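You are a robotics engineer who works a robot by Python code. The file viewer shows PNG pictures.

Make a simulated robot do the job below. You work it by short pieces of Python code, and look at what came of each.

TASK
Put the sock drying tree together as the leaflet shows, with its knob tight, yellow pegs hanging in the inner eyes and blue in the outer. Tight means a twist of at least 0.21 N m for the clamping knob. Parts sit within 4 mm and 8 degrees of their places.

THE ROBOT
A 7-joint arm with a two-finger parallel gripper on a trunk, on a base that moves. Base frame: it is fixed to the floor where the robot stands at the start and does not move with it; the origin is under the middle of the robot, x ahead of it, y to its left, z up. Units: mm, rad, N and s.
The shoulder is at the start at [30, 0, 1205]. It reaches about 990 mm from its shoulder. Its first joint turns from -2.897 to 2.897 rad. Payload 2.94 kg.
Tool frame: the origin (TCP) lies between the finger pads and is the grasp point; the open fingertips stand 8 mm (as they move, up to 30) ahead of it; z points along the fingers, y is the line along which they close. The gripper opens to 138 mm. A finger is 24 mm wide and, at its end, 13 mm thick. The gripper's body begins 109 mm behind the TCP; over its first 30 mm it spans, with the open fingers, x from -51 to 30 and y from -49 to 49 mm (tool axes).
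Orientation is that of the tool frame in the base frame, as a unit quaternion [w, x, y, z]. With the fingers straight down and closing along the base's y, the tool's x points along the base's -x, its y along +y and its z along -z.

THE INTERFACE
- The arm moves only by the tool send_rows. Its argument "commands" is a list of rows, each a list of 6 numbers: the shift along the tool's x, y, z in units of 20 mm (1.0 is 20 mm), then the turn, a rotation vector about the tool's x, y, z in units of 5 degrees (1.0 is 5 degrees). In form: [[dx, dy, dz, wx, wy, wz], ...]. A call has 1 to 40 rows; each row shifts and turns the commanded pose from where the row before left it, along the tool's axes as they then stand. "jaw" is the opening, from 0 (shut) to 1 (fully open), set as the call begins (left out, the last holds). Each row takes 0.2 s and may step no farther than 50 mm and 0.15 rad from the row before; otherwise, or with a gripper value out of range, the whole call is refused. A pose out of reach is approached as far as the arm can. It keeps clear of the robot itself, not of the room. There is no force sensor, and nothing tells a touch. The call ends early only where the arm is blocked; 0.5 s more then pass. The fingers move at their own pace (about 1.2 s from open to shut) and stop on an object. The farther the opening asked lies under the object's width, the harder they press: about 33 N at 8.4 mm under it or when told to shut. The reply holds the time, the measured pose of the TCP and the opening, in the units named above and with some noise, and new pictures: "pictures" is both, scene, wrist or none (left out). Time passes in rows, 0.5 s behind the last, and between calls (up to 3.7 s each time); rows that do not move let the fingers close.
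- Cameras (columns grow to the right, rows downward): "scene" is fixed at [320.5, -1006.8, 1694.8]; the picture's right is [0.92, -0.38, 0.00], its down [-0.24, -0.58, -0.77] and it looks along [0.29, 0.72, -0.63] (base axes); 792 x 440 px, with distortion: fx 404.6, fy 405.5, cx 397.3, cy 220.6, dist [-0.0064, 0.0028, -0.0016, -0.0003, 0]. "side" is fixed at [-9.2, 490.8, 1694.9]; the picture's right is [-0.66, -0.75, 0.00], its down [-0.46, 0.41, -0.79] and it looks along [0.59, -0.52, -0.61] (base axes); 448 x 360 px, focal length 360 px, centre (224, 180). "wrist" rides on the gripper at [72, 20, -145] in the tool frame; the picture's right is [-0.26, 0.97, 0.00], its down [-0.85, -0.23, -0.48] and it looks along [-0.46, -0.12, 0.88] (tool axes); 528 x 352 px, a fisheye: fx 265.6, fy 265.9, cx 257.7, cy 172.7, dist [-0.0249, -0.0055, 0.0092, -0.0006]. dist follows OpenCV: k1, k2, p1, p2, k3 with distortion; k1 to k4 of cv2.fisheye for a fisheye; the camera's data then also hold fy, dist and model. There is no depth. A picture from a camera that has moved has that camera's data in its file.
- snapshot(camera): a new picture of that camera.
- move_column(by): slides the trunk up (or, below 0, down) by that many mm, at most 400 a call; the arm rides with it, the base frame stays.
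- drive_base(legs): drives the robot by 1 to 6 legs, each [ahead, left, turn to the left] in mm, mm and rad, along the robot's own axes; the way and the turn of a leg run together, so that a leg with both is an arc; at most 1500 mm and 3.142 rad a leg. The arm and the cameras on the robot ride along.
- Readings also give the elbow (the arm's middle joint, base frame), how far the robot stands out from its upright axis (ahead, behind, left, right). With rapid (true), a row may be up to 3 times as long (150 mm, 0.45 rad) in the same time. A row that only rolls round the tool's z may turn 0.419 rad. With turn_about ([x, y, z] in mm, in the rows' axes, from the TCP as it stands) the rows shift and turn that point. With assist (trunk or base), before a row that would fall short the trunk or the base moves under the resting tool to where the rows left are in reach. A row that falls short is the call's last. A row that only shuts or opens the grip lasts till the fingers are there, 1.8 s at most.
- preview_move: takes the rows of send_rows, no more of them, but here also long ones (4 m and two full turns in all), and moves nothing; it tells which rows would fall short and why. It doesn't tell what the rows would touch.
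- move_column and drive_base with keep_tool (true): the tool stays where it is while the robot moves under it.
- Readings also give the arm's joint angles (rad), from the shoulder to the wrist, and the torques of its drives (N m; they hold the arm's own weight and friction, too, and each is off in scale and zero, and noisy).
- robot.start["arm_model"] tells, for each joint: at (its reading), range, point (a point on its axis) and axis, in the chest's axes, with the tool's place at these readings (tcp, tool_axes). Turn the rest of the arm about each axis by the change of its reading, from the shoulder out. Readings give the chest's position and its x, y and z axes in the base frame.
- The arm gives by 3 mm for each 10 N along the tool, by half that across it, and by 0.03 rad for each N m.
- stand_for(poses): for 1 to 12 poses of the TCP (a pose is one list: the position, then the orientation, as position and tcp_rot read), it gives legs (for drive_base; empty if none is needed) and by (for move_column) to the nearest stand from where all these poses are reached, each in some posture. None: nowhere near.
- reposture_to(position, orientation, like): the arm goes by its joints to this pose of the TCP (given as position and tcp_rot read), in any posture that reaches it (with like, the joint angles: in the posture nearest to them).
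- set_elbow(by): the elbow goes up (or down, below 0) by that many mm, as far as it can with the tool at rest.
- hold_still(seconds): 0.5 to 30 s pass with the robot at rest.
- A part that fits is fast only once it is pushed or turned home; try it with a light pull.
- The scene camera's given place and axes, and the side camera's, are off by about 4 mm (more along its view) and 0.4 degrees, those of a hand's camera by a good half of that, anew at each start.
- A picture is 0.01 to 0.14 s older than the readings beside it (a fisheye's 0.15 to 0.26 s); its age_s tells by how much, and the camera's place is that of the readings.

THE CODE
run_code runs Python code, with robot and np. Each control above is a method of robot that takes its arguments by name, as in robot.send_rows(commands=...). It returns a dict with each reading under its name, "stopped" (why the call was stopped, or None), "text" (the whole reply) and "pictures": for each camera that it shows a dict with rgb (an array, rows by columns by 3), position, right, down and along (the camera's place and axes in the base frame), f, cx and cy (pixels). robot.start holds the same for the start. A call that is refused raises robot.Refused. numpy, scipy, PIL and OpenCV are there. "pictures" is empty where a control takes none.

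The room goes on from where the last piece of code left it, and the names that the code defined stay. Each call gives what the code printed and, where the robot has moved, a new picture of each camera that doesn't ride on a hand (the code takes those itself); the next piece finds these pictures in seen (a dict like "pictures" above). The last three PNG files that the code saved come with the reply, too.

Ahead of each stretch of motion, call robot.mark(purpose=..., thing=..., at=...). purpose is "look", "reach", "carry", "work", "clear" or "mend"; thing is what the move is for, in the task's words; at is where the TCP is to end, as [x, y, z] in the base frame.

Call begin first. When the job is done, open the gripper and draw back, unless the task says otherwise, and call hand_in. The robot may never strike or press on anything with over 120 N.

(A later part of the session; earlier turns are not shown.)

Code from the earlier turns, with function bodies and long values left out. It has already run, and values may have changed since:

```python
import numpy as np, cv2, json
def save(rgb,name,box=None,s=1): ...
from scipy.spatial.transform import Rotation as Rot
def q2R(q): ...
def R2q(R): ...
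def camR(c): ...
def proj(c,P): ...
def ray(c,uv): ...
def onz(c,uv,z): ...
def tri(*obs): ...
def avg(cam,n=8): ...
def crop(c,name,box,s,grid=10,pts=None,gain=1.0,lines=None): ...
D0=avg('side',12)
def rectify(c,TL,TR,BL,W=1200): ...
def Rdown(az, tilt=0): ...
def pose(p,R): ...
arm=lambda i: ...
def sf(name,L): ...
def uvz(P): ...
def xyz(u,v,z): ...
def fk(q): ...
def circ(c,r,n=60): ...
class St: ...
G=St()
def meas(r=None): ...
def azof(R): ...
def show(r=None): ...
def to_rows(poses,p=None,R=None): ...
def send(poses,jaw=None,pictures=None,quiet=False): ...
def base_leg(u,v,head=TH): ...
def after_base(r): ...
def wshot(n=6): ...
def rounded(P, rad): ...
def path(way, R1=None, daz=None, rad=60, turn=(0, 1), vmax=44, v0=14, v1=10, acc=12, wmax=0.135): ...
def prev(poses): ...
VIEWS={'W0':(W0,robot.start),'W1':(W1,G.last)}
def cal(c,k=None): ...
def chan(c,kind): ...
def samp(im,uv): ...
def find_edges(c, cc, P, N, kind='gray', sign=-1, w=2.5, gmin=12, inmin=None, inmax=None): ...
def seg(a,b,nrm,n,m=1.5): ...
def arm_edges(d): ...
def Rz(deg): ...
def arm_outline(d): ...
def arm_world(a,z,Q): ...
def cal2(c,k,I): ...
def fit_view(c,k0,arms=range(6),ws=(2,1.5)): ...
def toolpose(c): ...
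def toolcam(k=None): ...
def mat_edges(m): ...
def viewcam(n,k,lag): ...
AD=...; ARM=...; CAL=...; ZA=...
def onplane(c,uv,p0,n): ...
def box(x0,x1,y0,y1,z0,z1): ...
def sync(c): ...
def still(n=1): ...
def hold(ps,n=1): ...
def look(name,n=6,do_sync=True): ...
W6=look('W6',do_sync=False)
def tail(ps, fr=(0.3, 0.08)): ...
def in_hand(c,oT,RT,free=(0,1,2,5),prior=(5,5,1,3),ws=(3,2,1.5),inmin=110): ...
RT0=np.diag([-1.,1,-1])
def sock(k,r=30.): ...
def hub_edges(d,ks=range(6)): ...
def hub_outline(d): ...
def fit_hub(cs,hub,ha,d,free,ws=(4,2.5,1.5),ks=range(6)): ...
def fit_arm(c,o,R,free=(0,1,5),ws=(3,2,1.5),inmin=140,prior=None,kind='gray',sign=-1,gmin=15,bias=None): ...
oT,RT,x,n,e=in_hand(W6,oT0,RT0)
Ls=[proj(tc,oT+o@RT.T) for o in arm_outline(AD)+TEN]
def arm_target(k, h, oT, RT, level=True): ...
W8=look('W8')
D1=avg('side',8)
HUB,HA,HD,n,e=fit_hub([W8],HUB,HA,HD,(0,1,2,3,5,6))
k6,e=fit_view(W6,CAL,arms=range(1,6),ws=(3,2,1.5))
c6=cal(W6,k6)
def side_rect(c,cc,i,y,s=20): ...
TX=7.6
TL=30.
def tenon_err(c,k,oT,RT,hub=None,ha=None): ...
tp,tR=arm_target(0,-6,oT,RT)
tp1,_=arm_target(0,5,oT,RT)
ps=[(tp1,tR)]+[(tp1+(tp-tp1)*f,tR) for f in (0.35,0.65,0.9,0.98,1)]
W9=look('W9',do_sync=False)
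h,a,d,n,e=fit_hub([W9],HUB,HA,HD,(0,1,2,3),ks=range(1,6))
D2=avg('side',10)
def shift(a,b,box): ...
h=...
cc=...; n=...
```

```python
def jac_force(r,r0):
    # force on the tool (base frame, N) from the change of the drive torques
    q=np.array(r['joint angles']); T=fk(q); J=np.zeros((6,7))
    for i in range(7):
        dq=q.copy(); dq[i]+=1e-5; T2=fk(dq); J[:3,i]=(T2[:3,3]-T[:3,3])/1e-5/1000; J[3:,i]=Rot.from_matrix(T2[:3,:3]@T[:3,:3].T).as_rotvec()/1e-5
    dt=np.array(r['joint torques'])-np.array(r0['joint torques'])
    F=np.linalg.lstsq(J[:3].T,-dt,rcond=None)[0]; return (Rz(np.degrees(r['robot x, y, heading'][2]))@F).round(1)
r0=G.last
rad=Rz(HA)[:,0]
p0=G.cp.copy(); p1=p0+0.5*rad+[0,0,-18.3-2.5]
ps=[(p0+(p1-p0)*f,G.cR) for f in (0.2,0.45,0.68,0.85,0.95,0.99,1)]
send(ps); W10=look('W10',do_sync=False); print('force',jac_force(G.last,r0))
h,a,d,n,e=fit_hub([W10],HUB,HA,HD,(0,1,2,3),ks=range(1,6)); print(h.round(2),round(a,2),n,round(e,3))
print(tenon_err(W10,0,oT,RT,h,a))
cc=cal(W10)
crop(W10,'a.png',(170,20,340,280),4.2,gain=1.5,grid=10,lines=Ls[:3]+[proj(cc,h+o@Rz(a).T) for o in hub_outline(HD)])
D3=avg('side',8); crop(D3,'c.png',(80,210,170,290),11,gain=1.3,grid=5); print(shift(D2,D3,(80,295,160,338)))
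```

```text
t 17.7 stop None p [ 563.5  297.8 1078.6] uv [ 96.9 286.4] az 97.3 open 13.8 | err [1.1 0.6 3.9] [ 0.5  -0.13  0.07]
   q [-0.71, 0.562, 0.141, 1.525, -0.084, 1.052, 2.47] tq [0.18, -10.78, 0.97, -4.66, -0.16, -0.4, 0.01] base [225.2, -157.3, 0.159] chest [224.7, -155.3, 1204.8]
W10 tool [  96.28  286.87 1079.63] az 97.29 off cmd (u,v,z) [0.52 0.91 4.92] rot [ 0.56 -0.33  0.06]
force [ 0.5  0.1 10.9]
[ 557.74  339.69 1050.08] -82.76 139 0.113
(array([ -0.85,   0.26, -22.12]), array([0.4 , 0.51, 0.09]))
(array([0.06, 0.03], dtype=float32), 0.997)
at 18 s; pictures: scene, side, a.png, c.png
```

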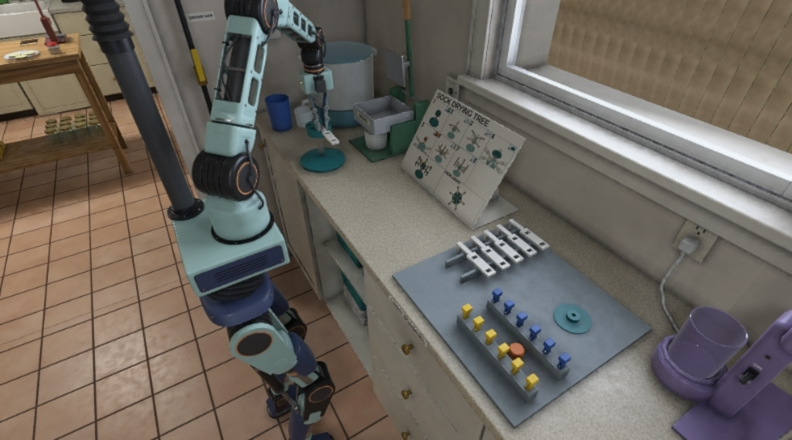

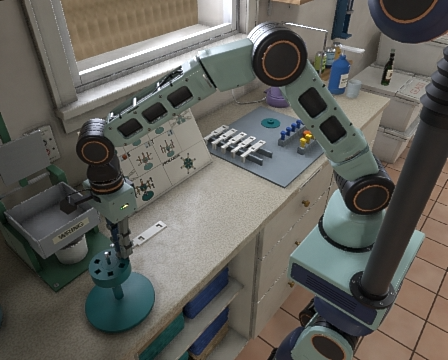

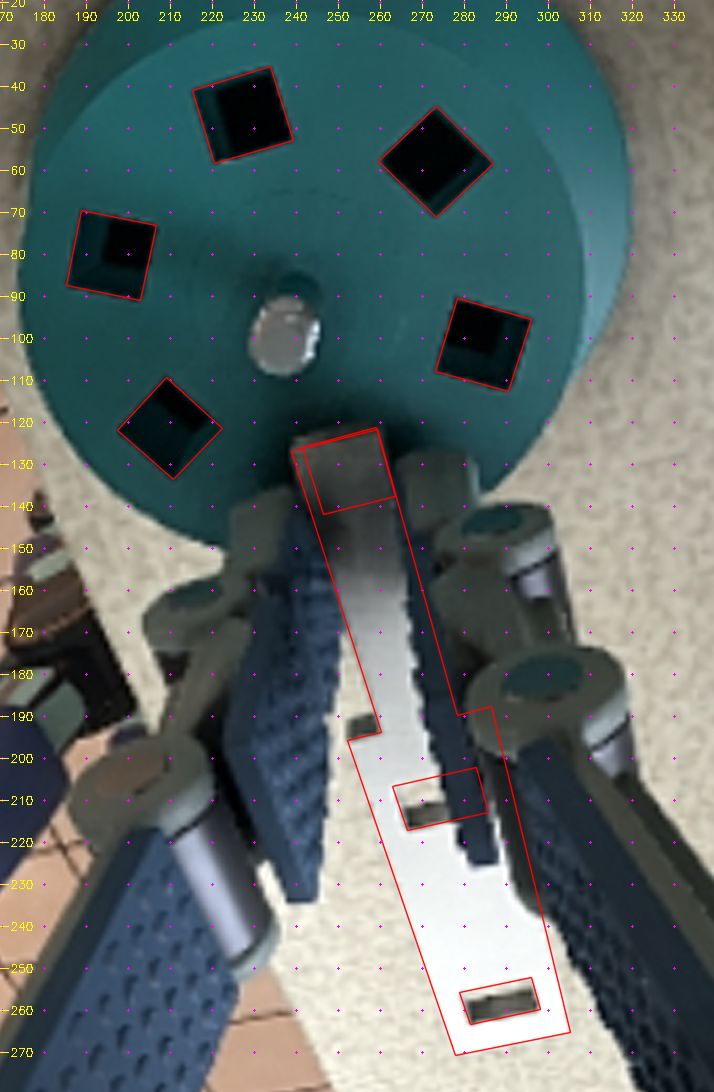

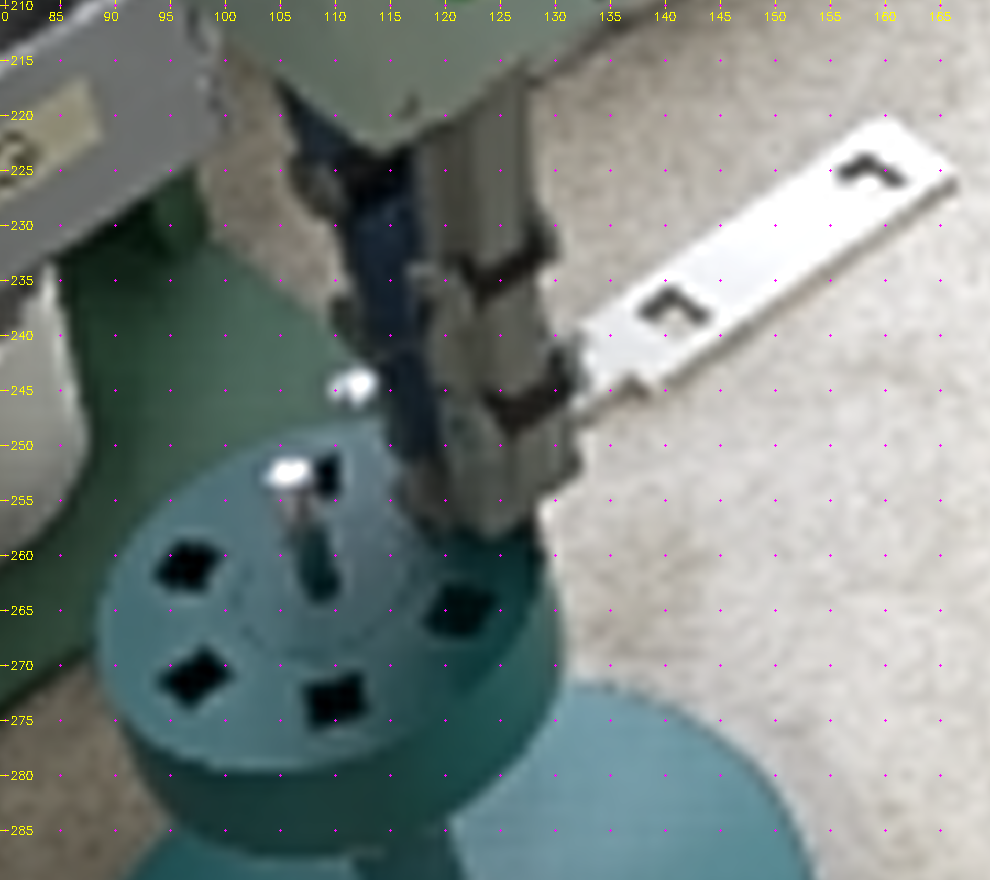

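```python
robot.mark(purpose='work',thing='first arm: press home and light pull',at=toolpose(W10)[0].tolist())
p0=G.cp.copy()
send([(p0+[0,0,-d],G.cR) for d in (2.5,4,4.4,4.5)]); W11=look('W11',do_sync=False); print('force',jac_force(G.last,r0))
h,a,d,n,e=fit_hub([W11],HUB,HA,HD,(0,1,2,3),ks=range(1,6)); print(tenon_err(W11,0,oT,RT,h,a))
p0=G.cp.copy()
send([(p0+[0,0,d],G.cR) for d in (5,9,10.7,11.2,11.3)]); W12=look('W12',do_sync=False); print('force',jac_force(G.last,r0))
h,a,d,n,e=fit_hub([W12],HUB,HA,HD,(0,1,2,3),ks=range(1,6)); print(tenon_err(W12,0,oT,RT,h,a))
save(np.hstack([crop(c,None,(215,100,315,280),4.5,gain=1.4,grid=10,lines=Ls[:3]) for c in (W10,W11,W12)]),'a.png')
```

```text
t 18.6 stop None p [ 563.5  297.8 1078.6] uv [ 96.9 286.4] az 97.3 open 13.8 | err [1.1 0.6 8.4] [ 0.67 -0.28  0.07]
   q [-0.71, 0.562, 0.141, 1.525, -0.084, 1.051, 2.47] tq [0.33, -7.47, 0.63, -2.48, -0.14, -0.34, 0.0] base [225.2, -157.3, 0.159] chest [225.4, -155.9, 1205.1]
W11 tool [  97.1   286.59 1079.57] az 97.26 off cmd (u,v,z) [1.33 0.62 9.36] rot [ 0.69 -0.29  0.03]
force [ 0.5  0.6 17. ]
(array([ -0.91,   0.27, -22.16]), array([0.37, 0.65, 0.08]))
t 19.7 stop None p [ 563.5  296.9 1081.3] uv [ 96.8 285.5] az 97.3 open 13.8 | err [ 1.1 -0.3 -0.2] [ 0.5  -0.13  0.07]
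   q [-0.712, 0.557, 0.14, 1.525, -0.082, 1.059, 2.47] tq [0.51, -17.3, 1.09, -8.17, -0.17, 0.12, 0.01] base [225.2, -157.3, 0.159] chest [226.4, -154.1, 1205.6]
W12 tool [  97.5   286.64 1080.64] az 97.27 off cmd (u,v,z) [ 1.74  0.67 -0.88] rot [ 0.42 -0.16  0.04]
force [ 1.   1.7 -1.6]
(array([ -0.48,   0.04, -21.1 ]), array([0.21, 0.39, 0.05]))
at 20 s; pictures: scene, side, a.png
```

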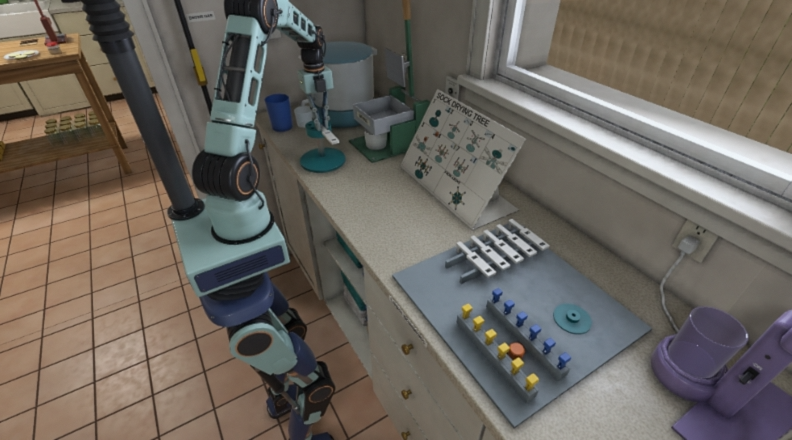

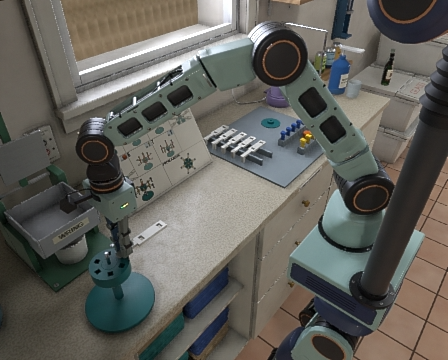

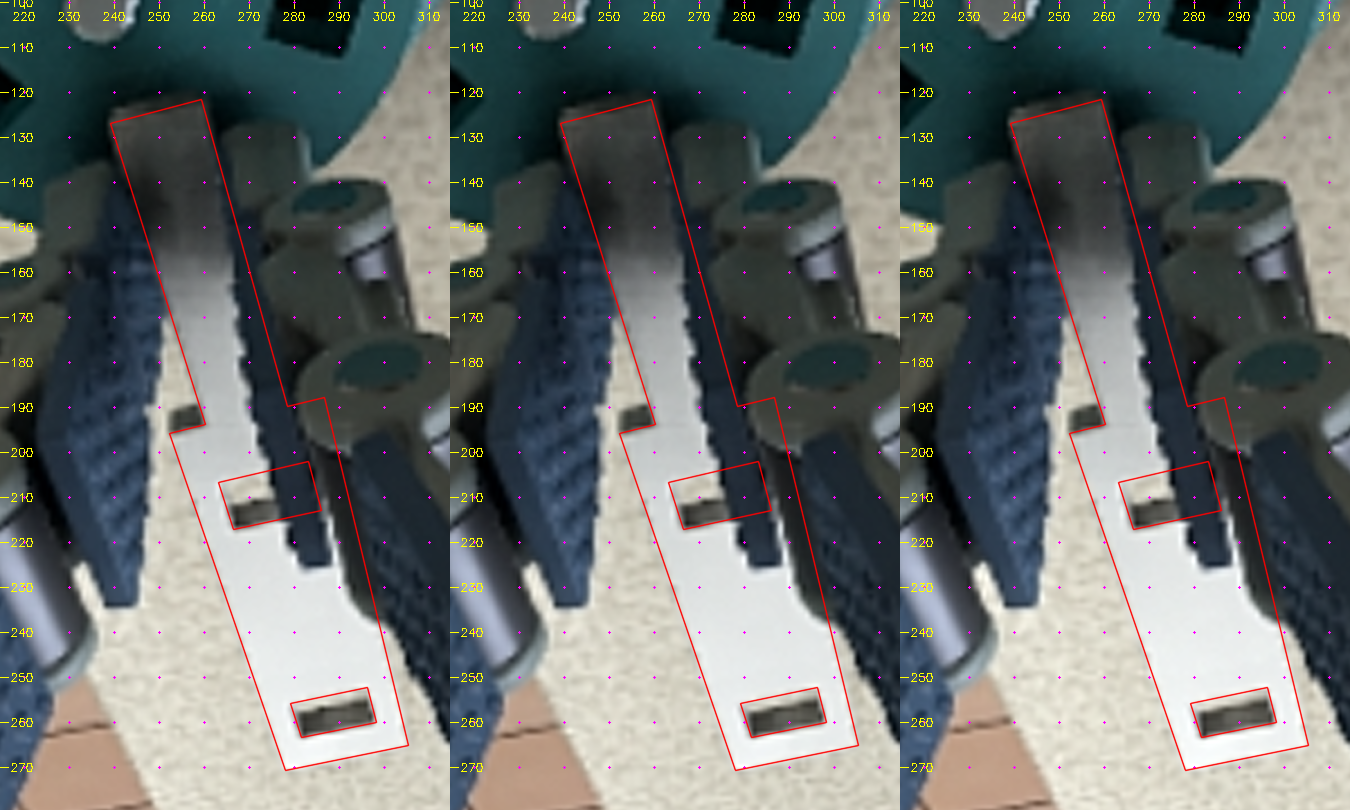

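```python
p0=G.cp.copy()
send([(p0+[0,0,-d],G.cR) for d in (2.5,4,4.5)]); print('force',jac_force(G.last,r0))
robot.mark(purpose='clear',thing='first arm of the tree',at=(G.cp+[0,0,35]).tolist())
ps=still(1)+tail(path([G.cp+[0,0,35]],v0=8,v1=8))
send(ps,jaw=30); W13=look('W13')
h,a,d,n,e=fit_hub([W13],HUB,HA,HD,(0,1,2,3),ks=range(1,6)); print(h.round(2),round(a,2),n,round(e,3))
Ra=Rz(a); 
for kind in ('b','gray'):
    o,R,x,n,e=fit_arm(W13,h+Ra@[30-8.2,0,8],Ra,free=(0,1,2,4,5),inmin=60,kind=kind,sign=-1,gmin=6,prior=(2,2,2,2,2)); print(x.round(2),n,e)
cc=cal(W13)
crop(W13,'a.png',(170,20,340,280),4.2,gain=1.3,grid=10,lines=[proj(cc,o+q@R.T) for q in arm_outline(AD)]+[proj(cc,h+q@Rz(a).T) for q in hub_outline(HD)])
D3=avg('side',8); crop(D3,'c.png',(80,210,170,290),11,gain=1.3,grid=5); print(shift(D2,D3,(80,295,160,338)))
```

```text
t 20.4 stop None p [ 562.9  297.4 1079. ] uv [ 96.3 286.1] az 97.3 open 13.8 | err [0.5 0.2 2. ] [ 0.5  -0.13  0.07]
   q [-0.712, 0.56, 0.14, 1.527, -0.082, 1.054, 2.47] tq [0.24, -14.31, 0.8, -6.67, -0.12, -0.13, 0.02] base [225.2, -157.3, 0.159] chest [226.2, -154.4, 1205.7]
force [0.6 0.8 4.2]
t 22.4 stop None p [ 562.2  296.6 1112.7] uv [ 95.5 285.4] az 97.3 open 29.8 | err [-0.2 -0.6  0.7] [0.08 0.09 0.07]
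   q [-0.714, 0.527, 0.138, 1.478, -0.075, 1.14, 2.463] tq [0.43, -16.88, 1.11, -8.45, -0.11, -0.03, -0.01] base [225.2, -157.3, 0.159] chest [226.4, -154.1, 1205.6]
W13 tool [  97.28  286.28 1113.44] az 97.36 off cmd (u,v,z) [1.51 0.31 1.43] rot [ 0.19 -0.09  0.13]
[ 558.37  339.37 1051.33] -82.71 140 0.098
[ 0.96  0.29  0.42  1.78 -0.09] 151 0.21323175912762887
[ 1.02  0.28  0.24  1.72 -0.09] 149 0.21319567930350608
(array([0.06, 0.02], dtype=float32), 0.998)
at 22 s; pictures: scene, side, a.png, c.png
```

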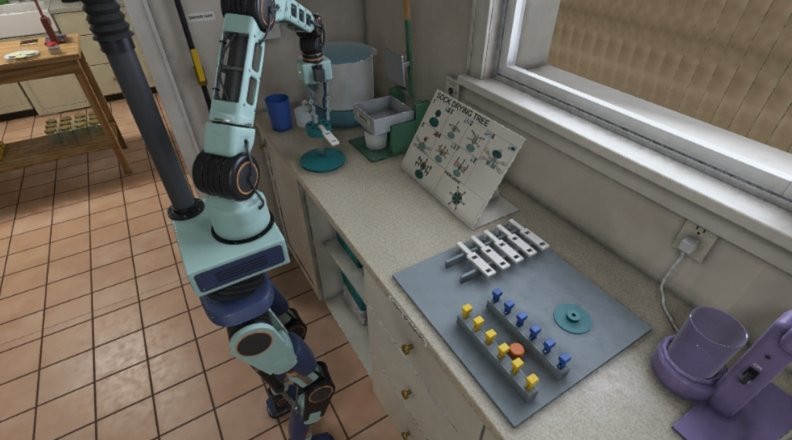

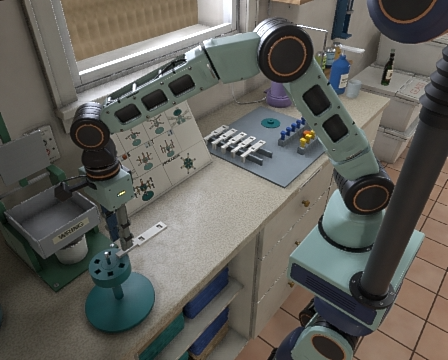

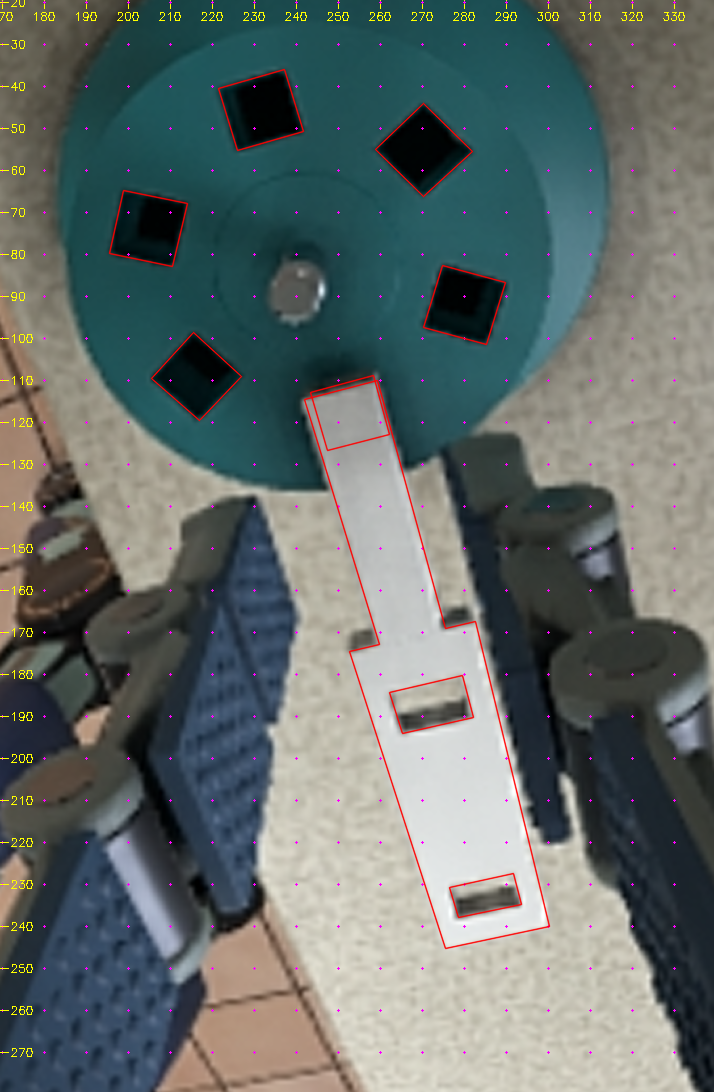

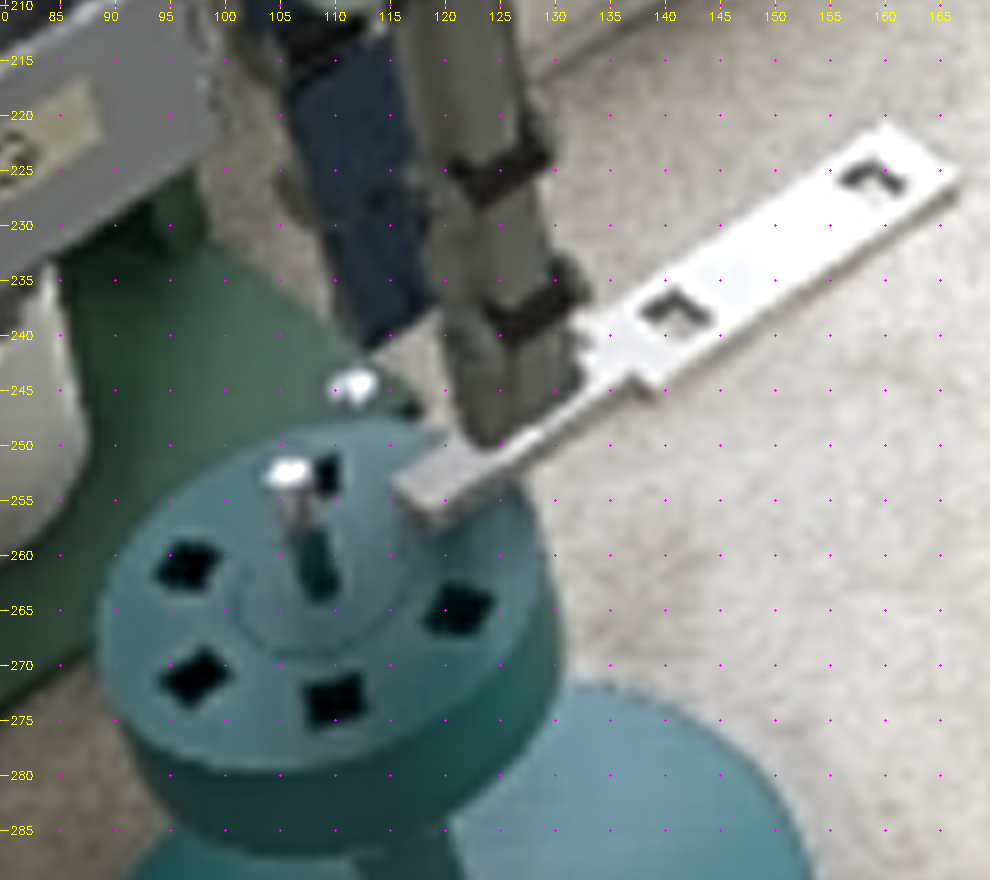

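```python
HUB=np.array([557.9,339.4,1049.7]); HA=-82.74; TX=7.8; TL=30.; THK=7.8
def go_pick_arm(i,via,gx=20.,gz=22.6,jaw=30,daz=None,rad=(60,120),pre=None,turn=(0.1,0.85)):
    o=xyz(*ARM[i][:2],ZA); R=Rz(ARM[i][2]); tp=o+R@[gx,0,gz]; tR=Rdown(azof(R)+180)
    robot.mark(purpose='reach',thing='arm %d of the tree'%(i+1),at=tp.tolist())
    ps=tail(path(via+[tp+[0,0,110],tp+[0,0,30]],tR,daz=daz,rad=list(rad)[:len(via)]+[70],turn=turn,v0=10)); print(len(ps)); prev(ps)
    send(ps,jaw=jaw); c=look('A%dh'%i)
    o,R,x,n,e=fit_arm(c,o,R,free=(0,1,2,5),ws=(4,2.5,1.5)); print('arm in rack',x.round(2),n,round(e,3))
    cc=cal(c); crop(c,'a.png',(170,20,370,290),4,gain=1.1,lines=[proj(cc,o+q@R.T) for q in arm_outline(AD)])
    assert n>90 and e<0.25 and np.abs(x[:3]).max()<5
    return o,R
def grip_arm(i,o,R,gx=20.,gz=22.6):
    tp=o+R@[gx,0,gz]; tR=Rdown(azof(R)+180)
    send(tail(path([tp],tR,turn=(0,0.6),v0=10,v1=6,acc=8),(0.2,)),quiet=True)
    send(still(1),jaw=0); c=look('A%dg'%i)
    oT,RT,x,n,e=in_hand(c,np.array([gx,0,gz]),RT0); print('in hand',oT.round(2),x.round(2),n,round(e,3))
    tc=toolcam(); crop(c,'b.png',(170,20,370,290),4,gain=1.1,lines=[proj(tc,oT+q@RT.T) for q in arm_outline(AD)])
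    return oT,RT
o,R=go_pick_arm(1,[xyz(125,200,1140)],rad=(80,))
oT,RT=grip_arm(1,o,R)
```

```text
21
preview: every row is in reach
t 27.0 stop None p [ 788.6 -317.6  992.3] uv [ 226.4 -355.9] az 98.9 open 29.8 | err [-0.7 -1.3 -0.6] [-0.17  0.15  0.04]
   q [0.368, 0.724, -0.134, 1.518, 0.11, 0.909, 1.035] tq [0.37, -17.7, -0.13, -7.38, -0.11, -0.15, 0.04] base [225.2, -157.3, 0.159] chest [226.4, -154.1, 1205.2]
A1h tool [ 225.83 -354.06  991.55] az 98.93 off cmd (u,v,z) [-1.38  0.73 -1.37] rot [-0.03  0.11  0.04]
arm in rack [-1.75  0.09  2.01 -0.17] 147 0.176
t 29.0 stop None p [ 790.6 -316.8  963.2] uv [ 228.5 -355.4] az 98.9 open 13.9 | err [ 1.6 -2.2 -1.7] [-0.02  0.32  0.2 ]
   q [0.368, 0.771, -0.133, 1.522, 0.119, 0.86, 1.031] tq [0.32, -18.73, -0.14, -7.49, -0.11, -0.01, 0.01] base [225.2, -157.3, 0.159] chest [226.4, -154.1, 1205.2]
A1g tool [ 227.32 -354.47  965.47] az 98.73 off cmd (u,v,z) [ 0.08 -1.44  0.54] rot [-0.11  0.15  0.02]
in hand [2.021e+01 2.000e-02 2.277e+01] [-0.21  0.02 -0.17 -0.25] 98 0.134
at 29 s; pictures: scene, side, a.png, b.png
```

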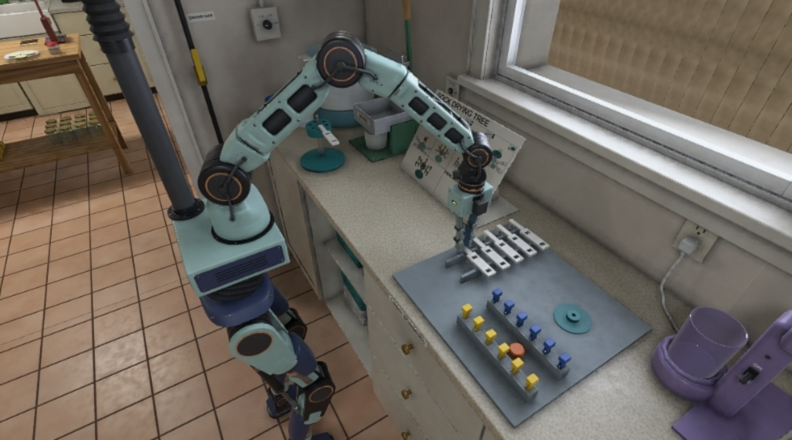

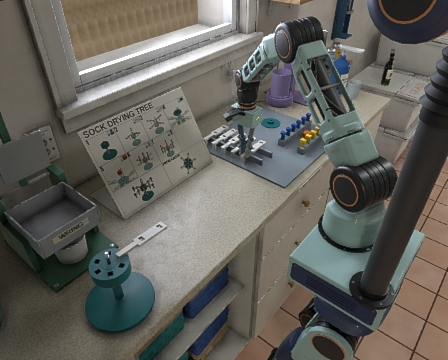

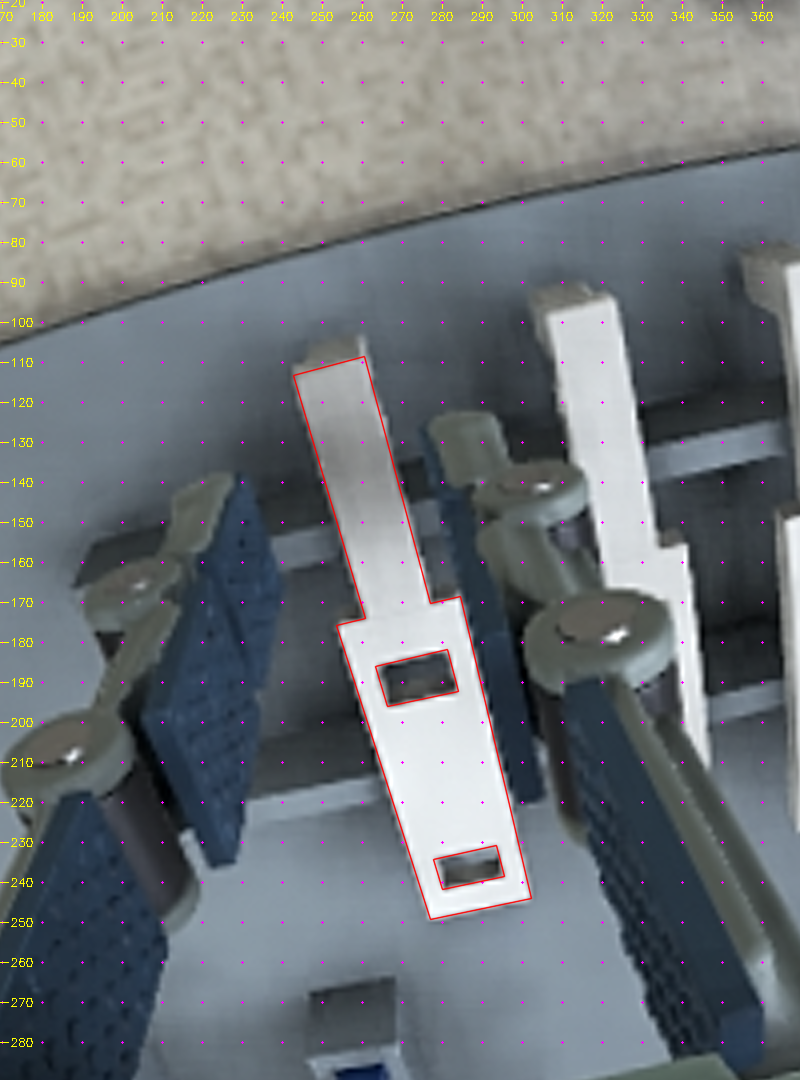

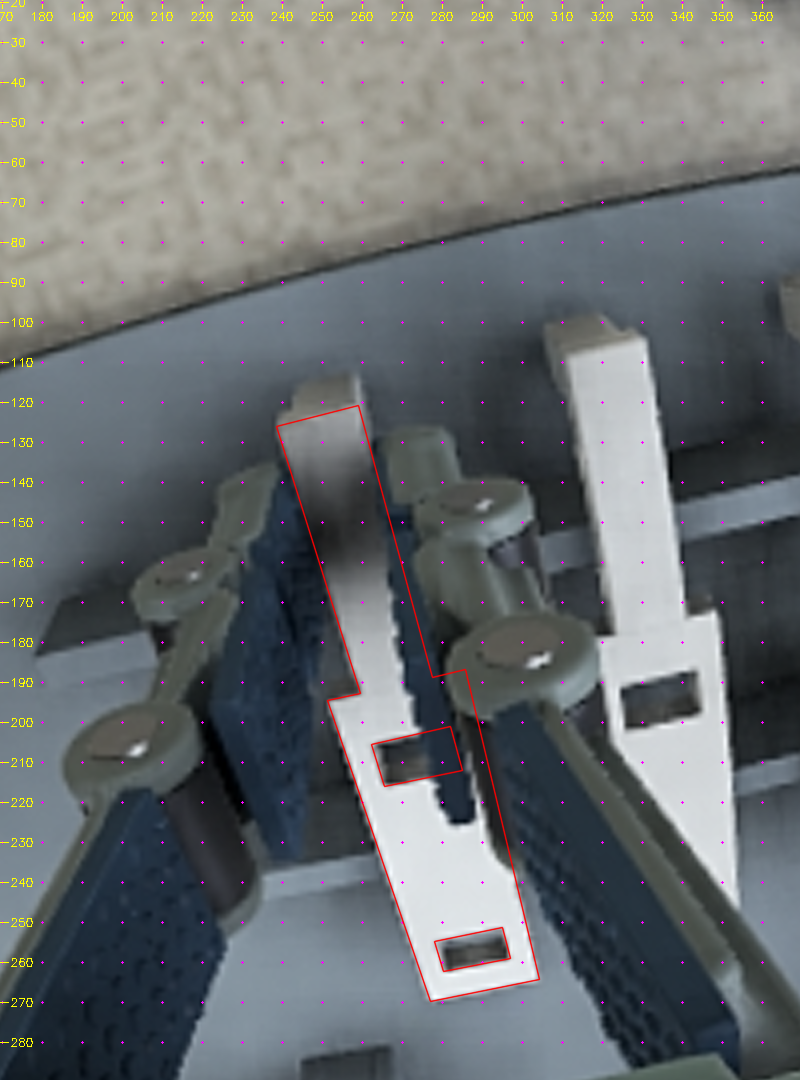

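```python
FILLED=[0]
def hub_look(name,k,oT,RT,do_sync=True,img='a.png'):
    c=look(name,do_sync=do_sync); ks=[j for j in range(6) if j!=k and j not in FILLED]
    h,a,d,n,e=fit_hub([c],HUB,HA,HD,(0,1,2,3),ks=ks); print('hub',h.round(2),round(a,2),n,round(e,3),'tenon',*tenon_err(c,k,oT,RT,h,a))
    cc=cal(c); tc=toolcam()
    crop(c,img,(170,10,340,280),4,gain=1.5,lines=[proj(tc,oT+q@RT.T) for q in arm_outline(AD)]+[proj(cc,h+q@Rz(a).T) for q in hub_outline(HD)])
    return c,h,a,n,e
def arm_target(k,hh,oT,RT,hub=None,ha=None):
    hub=HUB if hub is None else hub; ha=HA if ha is None else ha
    Ra=Rz(ha+60*k); R=Rdown(azof(Ra@RT.T)); tip=hub+Ra@[HD[0],0,hh]
    return tip-R@(oT+RT@[TX,0,-TL]),R
def carry_arm(i,k,oT,RT,daz,via,turn=(0.08,0.88),lift=110,rad=(75,150)):
    tp,tR=arm_target(k,8,oT,RT)
    robot.mark(purpose='carry',thing='arm %d of the tree'%(i+1),at=arm_target(k,-22,oT,RT)[0].tolist())
    way=([G.cp+[0,0,lift]] if lift else [])+via+[tp+[0,0,55],tp]
    ps=tail(path(way,tR,daz=daz,rad=list(rad)+[42],turn=turn,v0=8,v1=7)); print(len(ps)); prev(ps)
    send(ps)
carry_arm(1,2,oT,RT,238,[xyz(135,60,1170)])
c,h,a,n,e=hub_look('A1s',2,oT,RT)
crop(c,'b.png',(230,95,280,145),14,gain=1.8,grid=5)
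```

```text
25
preview: every row is in reach
t 34.3 stop None p [ 593.2  364.1 1111.6] uv [136.3 347.5] az -142.4 open 13.9 | err [ 1.6 -1.   1.1] [ 0.15 -0.07  0.05]
   q [-0.593, 0.78, 0.456, 1.108, -0.326, 1.316, 0.517] tq [0.27, -19.34, 2.84, -8.78, -0.14, -0.21, 0.04] base [225.2, -157.3, 0.159] chest [225.5, -154.0, 1205.5]
A1s tool [ 136.87  349.34 1110.87] az -142.54 off cmd (u,v,z) [1.96 0.6  0.4 ] rot [ 0.25 -0.04 -0.05]
hub [ 559.39  339.08 1048.34] -82.73 112 0.124 tenon [1.18 0.92 9.72] [ 0.18 -0.18 -0.05]
at 34 s; pictures: scene, side, a.png, b.png
```

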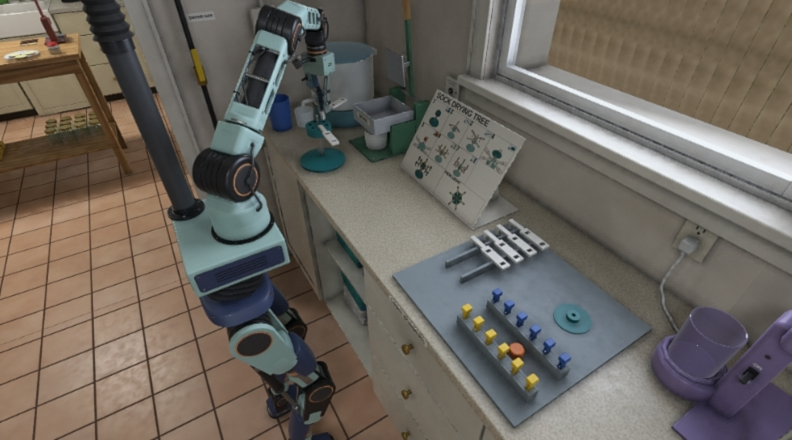

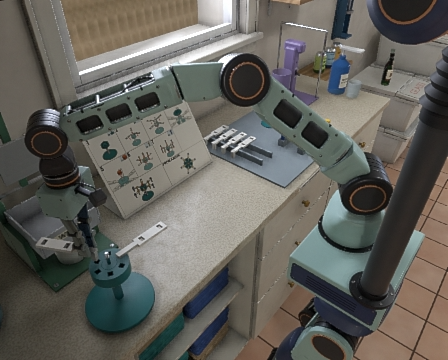

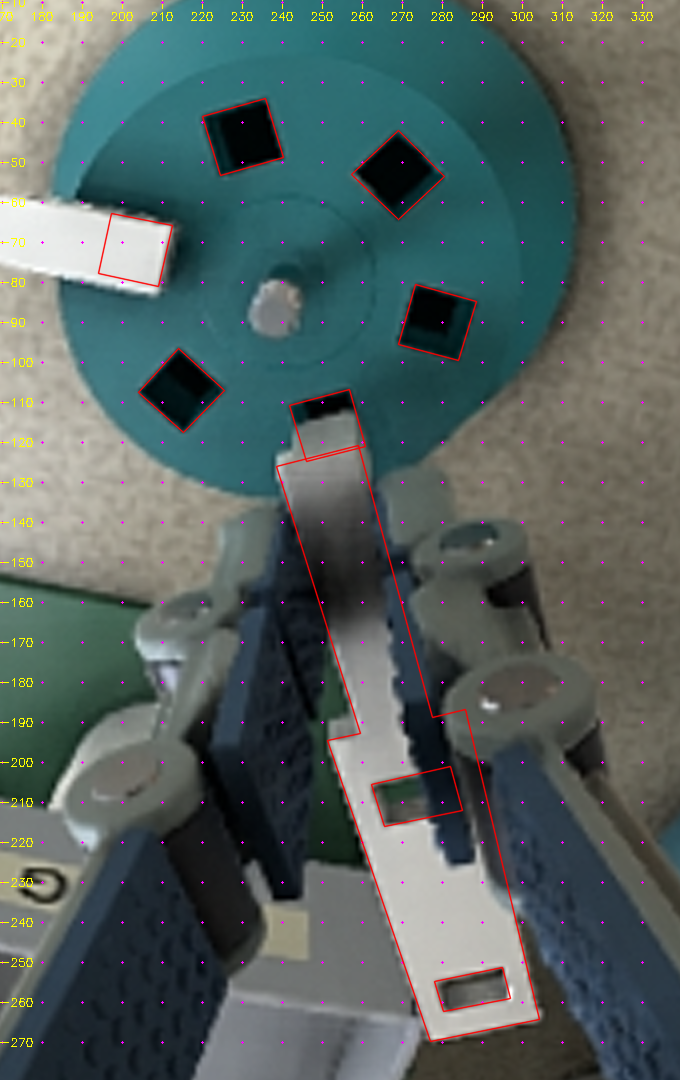

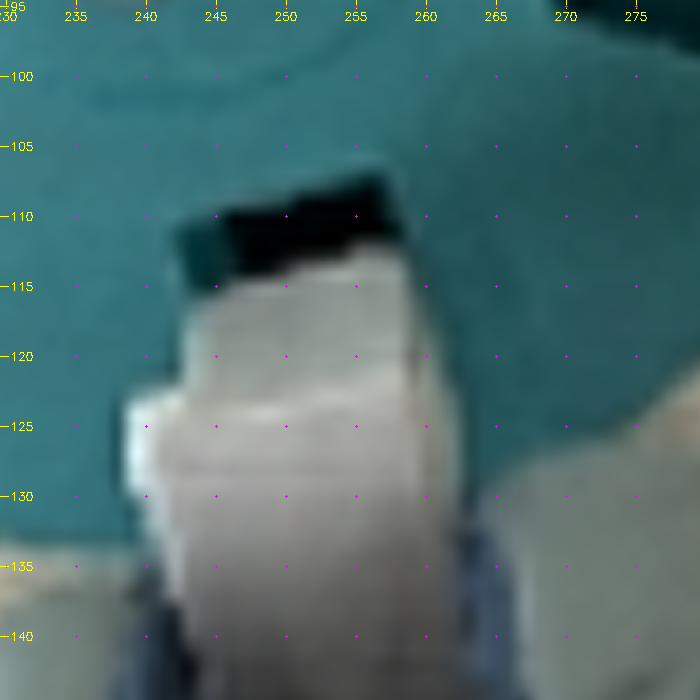

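```python
def insert_arm(i,k,oT,RT,h,a,off=(-0.2,0.15),r0=None):
    r0=G.last; Ra=Rz(a+60*k); d=Ra@[off[0],off[1],0]
    robot.mark(purpose='work',thing='arm %d into its socket'%(i+1),at=arm_target(k,-22,oT,RT)[0].tolist())
    T=lambda hh: arm_target(k,hh,oT,RT,h,a)[0]+d; tR=arm_target(k,0,oT,RT,h,a)[1]
    send([(T(hh),tR) for hh in (5,2,-1,-3.2,-3.9,-4)],quiet=True); F=jac_force(G.last,r0); print('mouth force',F)
    c,h2,a2,n,e=hub_look('A%dm'%i,k,oT,RT,do_sync=False,img='b.png'); te=tenon_err(c,k,oT,RT,h2,a2)[0]
    assert F[2]<4.5 and te[2]<-2.2, 'not entered'
    p0=G.cp.copy(); p1=p0+[0,0,-(22.2+te[2])-3.0]
    send([(p0+(p1-p0)*f,G.cR) for f in (0.22,0.5,0.75,0.9,0.98,1)]); F=jac_force(G.last,r0); print('seat force',F)
    c,h2,a2,n,e=hub_look('A%dp'%i,k,oT,RT,do_sync=False,img='c.png')
    return r0
r0=insert_arm(1,2,oT,RT,h,a)
```

```text
mouth force [ 0.9  1.1 -0.3]
A1m tool [ 136.87  346.77 1096.38] az -142.62 off cmd (u,v,z) [ 0.78 -1.46 -0.73] rot [ 0.31  0.06 -0.13]
hub [ 560.15  338.15 1048.24] -82.8 112 0.1 tenon [-0.13  0.01 -4.67] [ 0.28 -0.14 -0.07]
t 36.8 stop None p [ 591.4  364.3 1079.3] uv [134.6 347.9] az -142.4 open 13.9 | err [-1.5 -0.5  2.7] [ 0.15 -0.07  0.04]
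   q [-0.592, 0.801, 0.445, 1.164, -0.332, 1.241, 0.525] tq [0.31, -16.16, 2.18, -6.6, -0.11, -0.05, 0.0] base [225.2, -157.3, 0.159] chest [225.2, -154.3, 1205.6]
seat force [0.5 0.9 5.2]
A1p tool [ 135.24  346.47 1079.95] az -142.47 off cmd (u,v,z) [-0.85 -1.77  3.37] rot [ 0.26 -0.02  0.02]
hub [ 558.63  337.41 1050.02] -82.67 111 0.111 tenon [-2.000e-02  2.000e-02 -2.288e+01] [ 0.2  -0.17 -0.05]
at 37 s; pictures: scene, side, b.png, c.png
```

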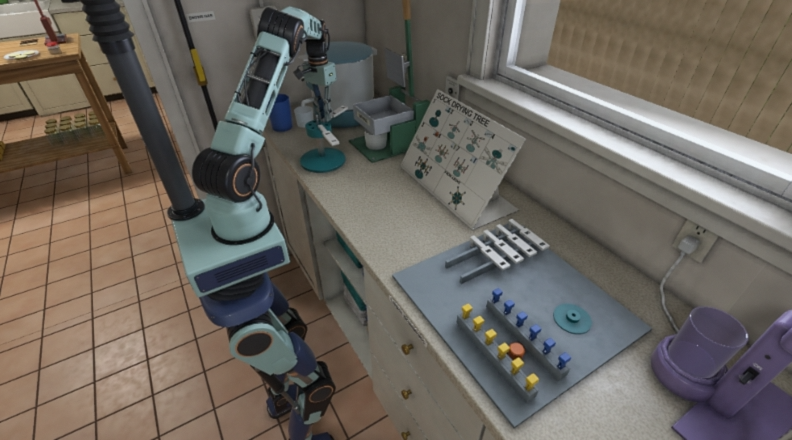

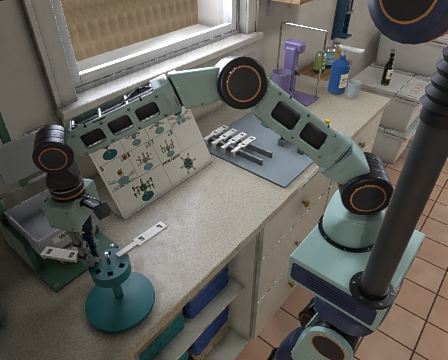

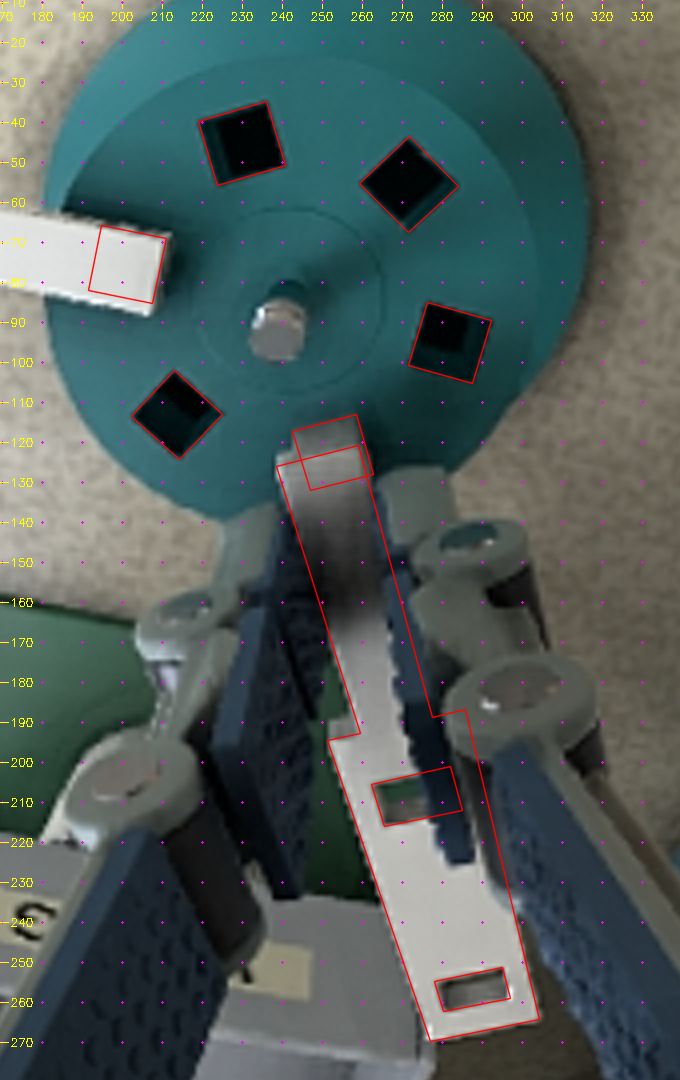

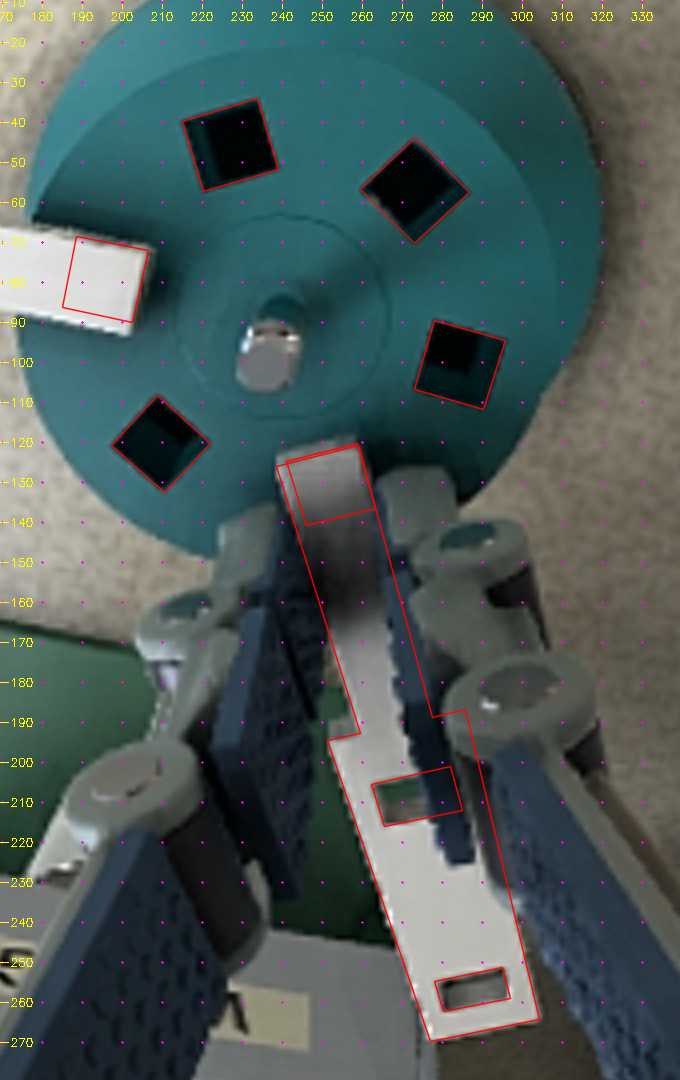

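```python
robot.mark(purpose='work',thing='arm 2: press home and light pull',at=toolpose(VIEWS['A1p'][0])[0].tolist())
p0=G.cp.copy()
send([(p0+[0,0,-d],G.cR) for d in (3,5,5.5)],quiet=True); print('force',jac_force(G.last,r0)); hub_look('A1q',2,oT,RT,do_sync=False,img='a.png')
p0=G.cp.copy()
send([(p0+[0,0,d],G.cR) for d in (5,9,10.5,11)],quiet=True); print('force',jac_force(G.last,r0)); hub_look('A1r',2,oT,RT,do_sync=False,img='b.png')
```

```text
force [ 0.8  0.3 15.7]
A1q tool [ 135.24  346.42 1079.93] az -142.48 off cmd (u,v,z) [-0.85 -1.81  8.85] rot [ 0.33 -0.06  0.01]
hub [ 558.65  337.4  1050.08] -82.66 112 0.1 tenon [ 1.000e-02  1.000e-02 -2.297e+01] [ 0.22 -0.24 -0.07]
force [ 0.5  0.6 -0.9]
A1r tool [ 135.39  347.78 1082.44] az -142.59 off cmd (u,v,z) [-0.7  -0.45  0.36] rot [ 0.25 -0.02 -0.11]
hub [ 558.49  338.74 1052.25] -82.79 112 0.1 tenon [  0.03   0.04 -22.61] [ 0.19 -0.16 -0.05]
at 39 s; pictures: scene, side, a.png, b.png
```

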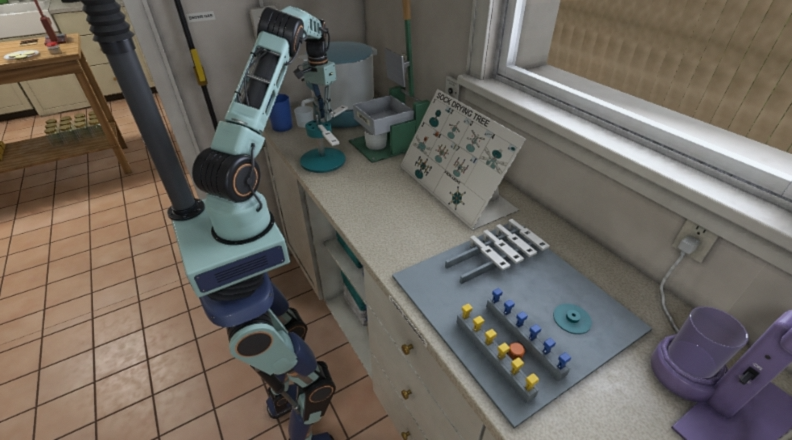

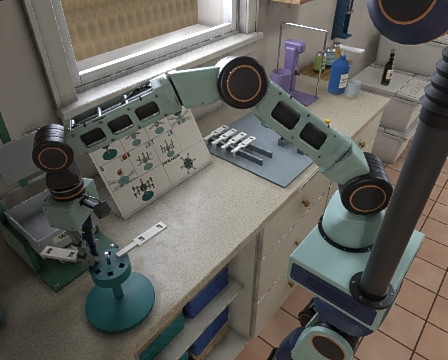

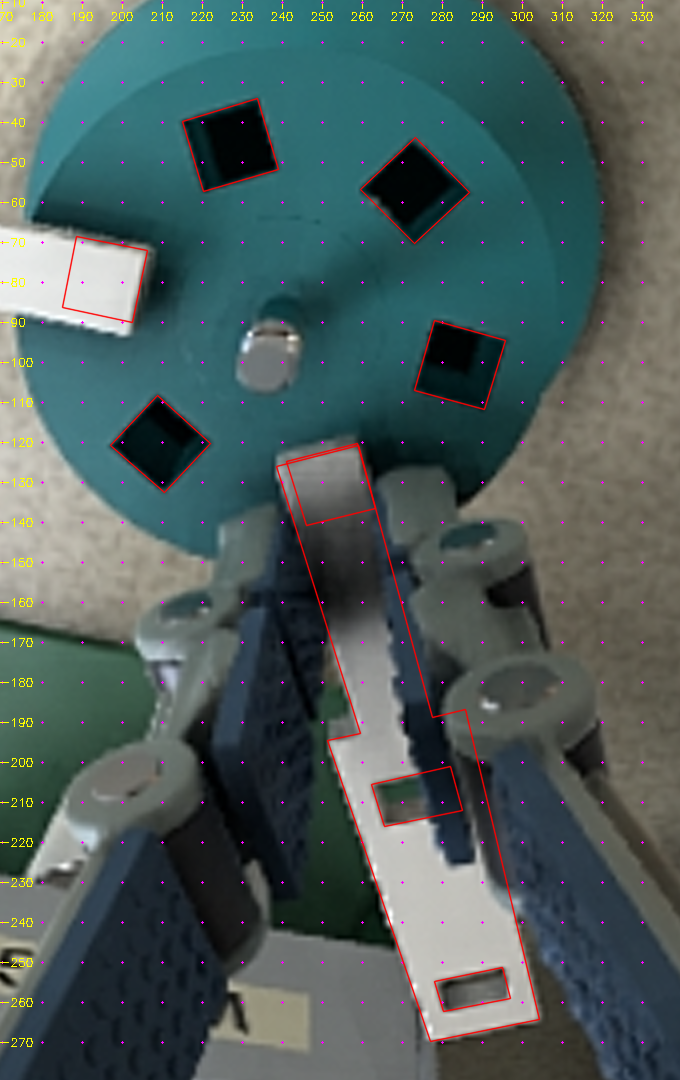

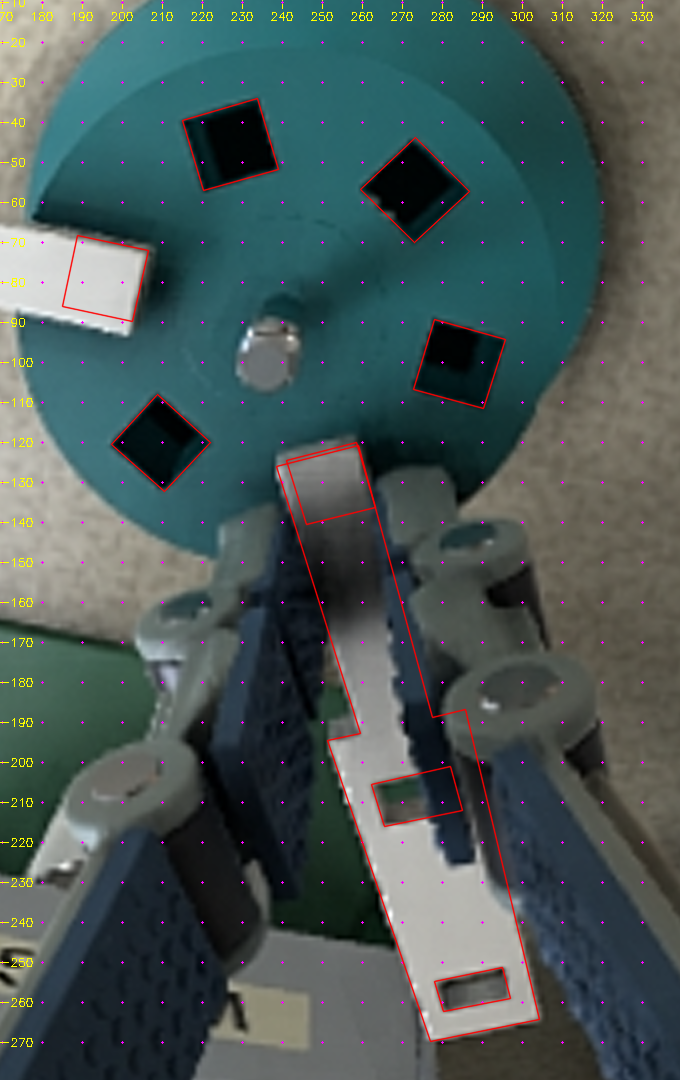

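```python
show()
p0=G.cp.copy()
send([(p0+[0,0,-d],G.cR) for d in (3,4.5)],quiet=True); print('force',jac_force(G.last,r0))
FILLED.append(2)
def release_and_go(thing,ps_fn,jaw):
    robot.mark(purpose='clear',thing=thing,at=(G.cp+[0,0,60]).tolist())
    send(still(1),jaw=jaw,quiet=True)
def let_go(thing,jaw,up=32):
    robot.mark(purpose='clear',thing=thing,at=(G.cp+[0,0,up]).tolist())
    send(still(1)+[(G.cp+[0,0,up*f],G.cR) for f in (0.35,1)],jaw=jaw,quiet=True)
let_go('arm 2 of the tree',30)
GZ=23.3; THK=7.
o,R=go_pick_arm(2,[G.cp+[0,0,45],xyz(150,100,1155)],rad=(40,150),gz=GZ,turn=(0.06,0.85))
oT,RT=grip_arm(2,o,R,gz=GZ)
```

```text
t 38.5 stop None p [ 591.8  363.6 1082.7] uv [134.9 347.2] az -142.6 open 13.9 | err [-1.1 -1.2  0.6] [ 0.25 -0.03 -0.06]
   q [-0.592, 0.796, 0.443, 1.164, -0.33, 1.244, 0.524] tq [0.38, -19.76, 3.21, -8.85, -0.07, 0.01, -0.02] base [225.2, -157.3, 0.159] chest [225.8, -155.0, 1204.4]
force [0.9 0.6 3.7]
25
preview: every row is in reach
t 46.0 stop None p [ 838.5 -309.8  994. ] uv [ 276.9 -355.8] az 98.9 open 30.1 | err [ 1.5 -0.9  0.4] [ 0.01 -0.16  0.05]
   q [0.37, 0.827, -0.094, 1.306, 0.084, 1.011, 1.091] tq [0.29, -19.41, 0.11, -8.18, -0.11, -0.15, 0.07] base [225.2, -157.3, 0.159] chest [225.7, -154.9, 1204.4]
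A2h tool [ 274.73 -354.72  995.09] az 98.99 off cmd (u,v,z) [-0.77 -0.05  1.46] rot [ 0.07 -0.16  0.11]
arm in rack [-1.33 -0.15  0.28 -0.23] 149 0.171
t 48.0 stop None p [ 836.6 -308.6  964.3] uv [ 275.2 -354.3] az 98.5 open 13.9 | err [ 0.  -1.   0.4] [ 0.01 -0.16 -0.13]
   q [0.367, 0.871, -0.096, 1.318, 0.091, 0.955, 1.098] tq [0.47, -20.08, -0.1, -7.92, -0.09, -0.09, 0.01] base [225.2, -157.3, 0.159] chest [225.8, -154.9, 1204.3]
A2g tool [ 274.55 -353.54  964.96] az 98.47 off cmd (u,v,z) [-0.73 -0.2   1.05] rot [ 0.01 -0.12 -0.17]
in hand [20.3   0.1  22.09] [-0.3   0.1   1.21  0.15] 99 0.174
at 48 s; pictures: scene, side, a.png, b.png
```

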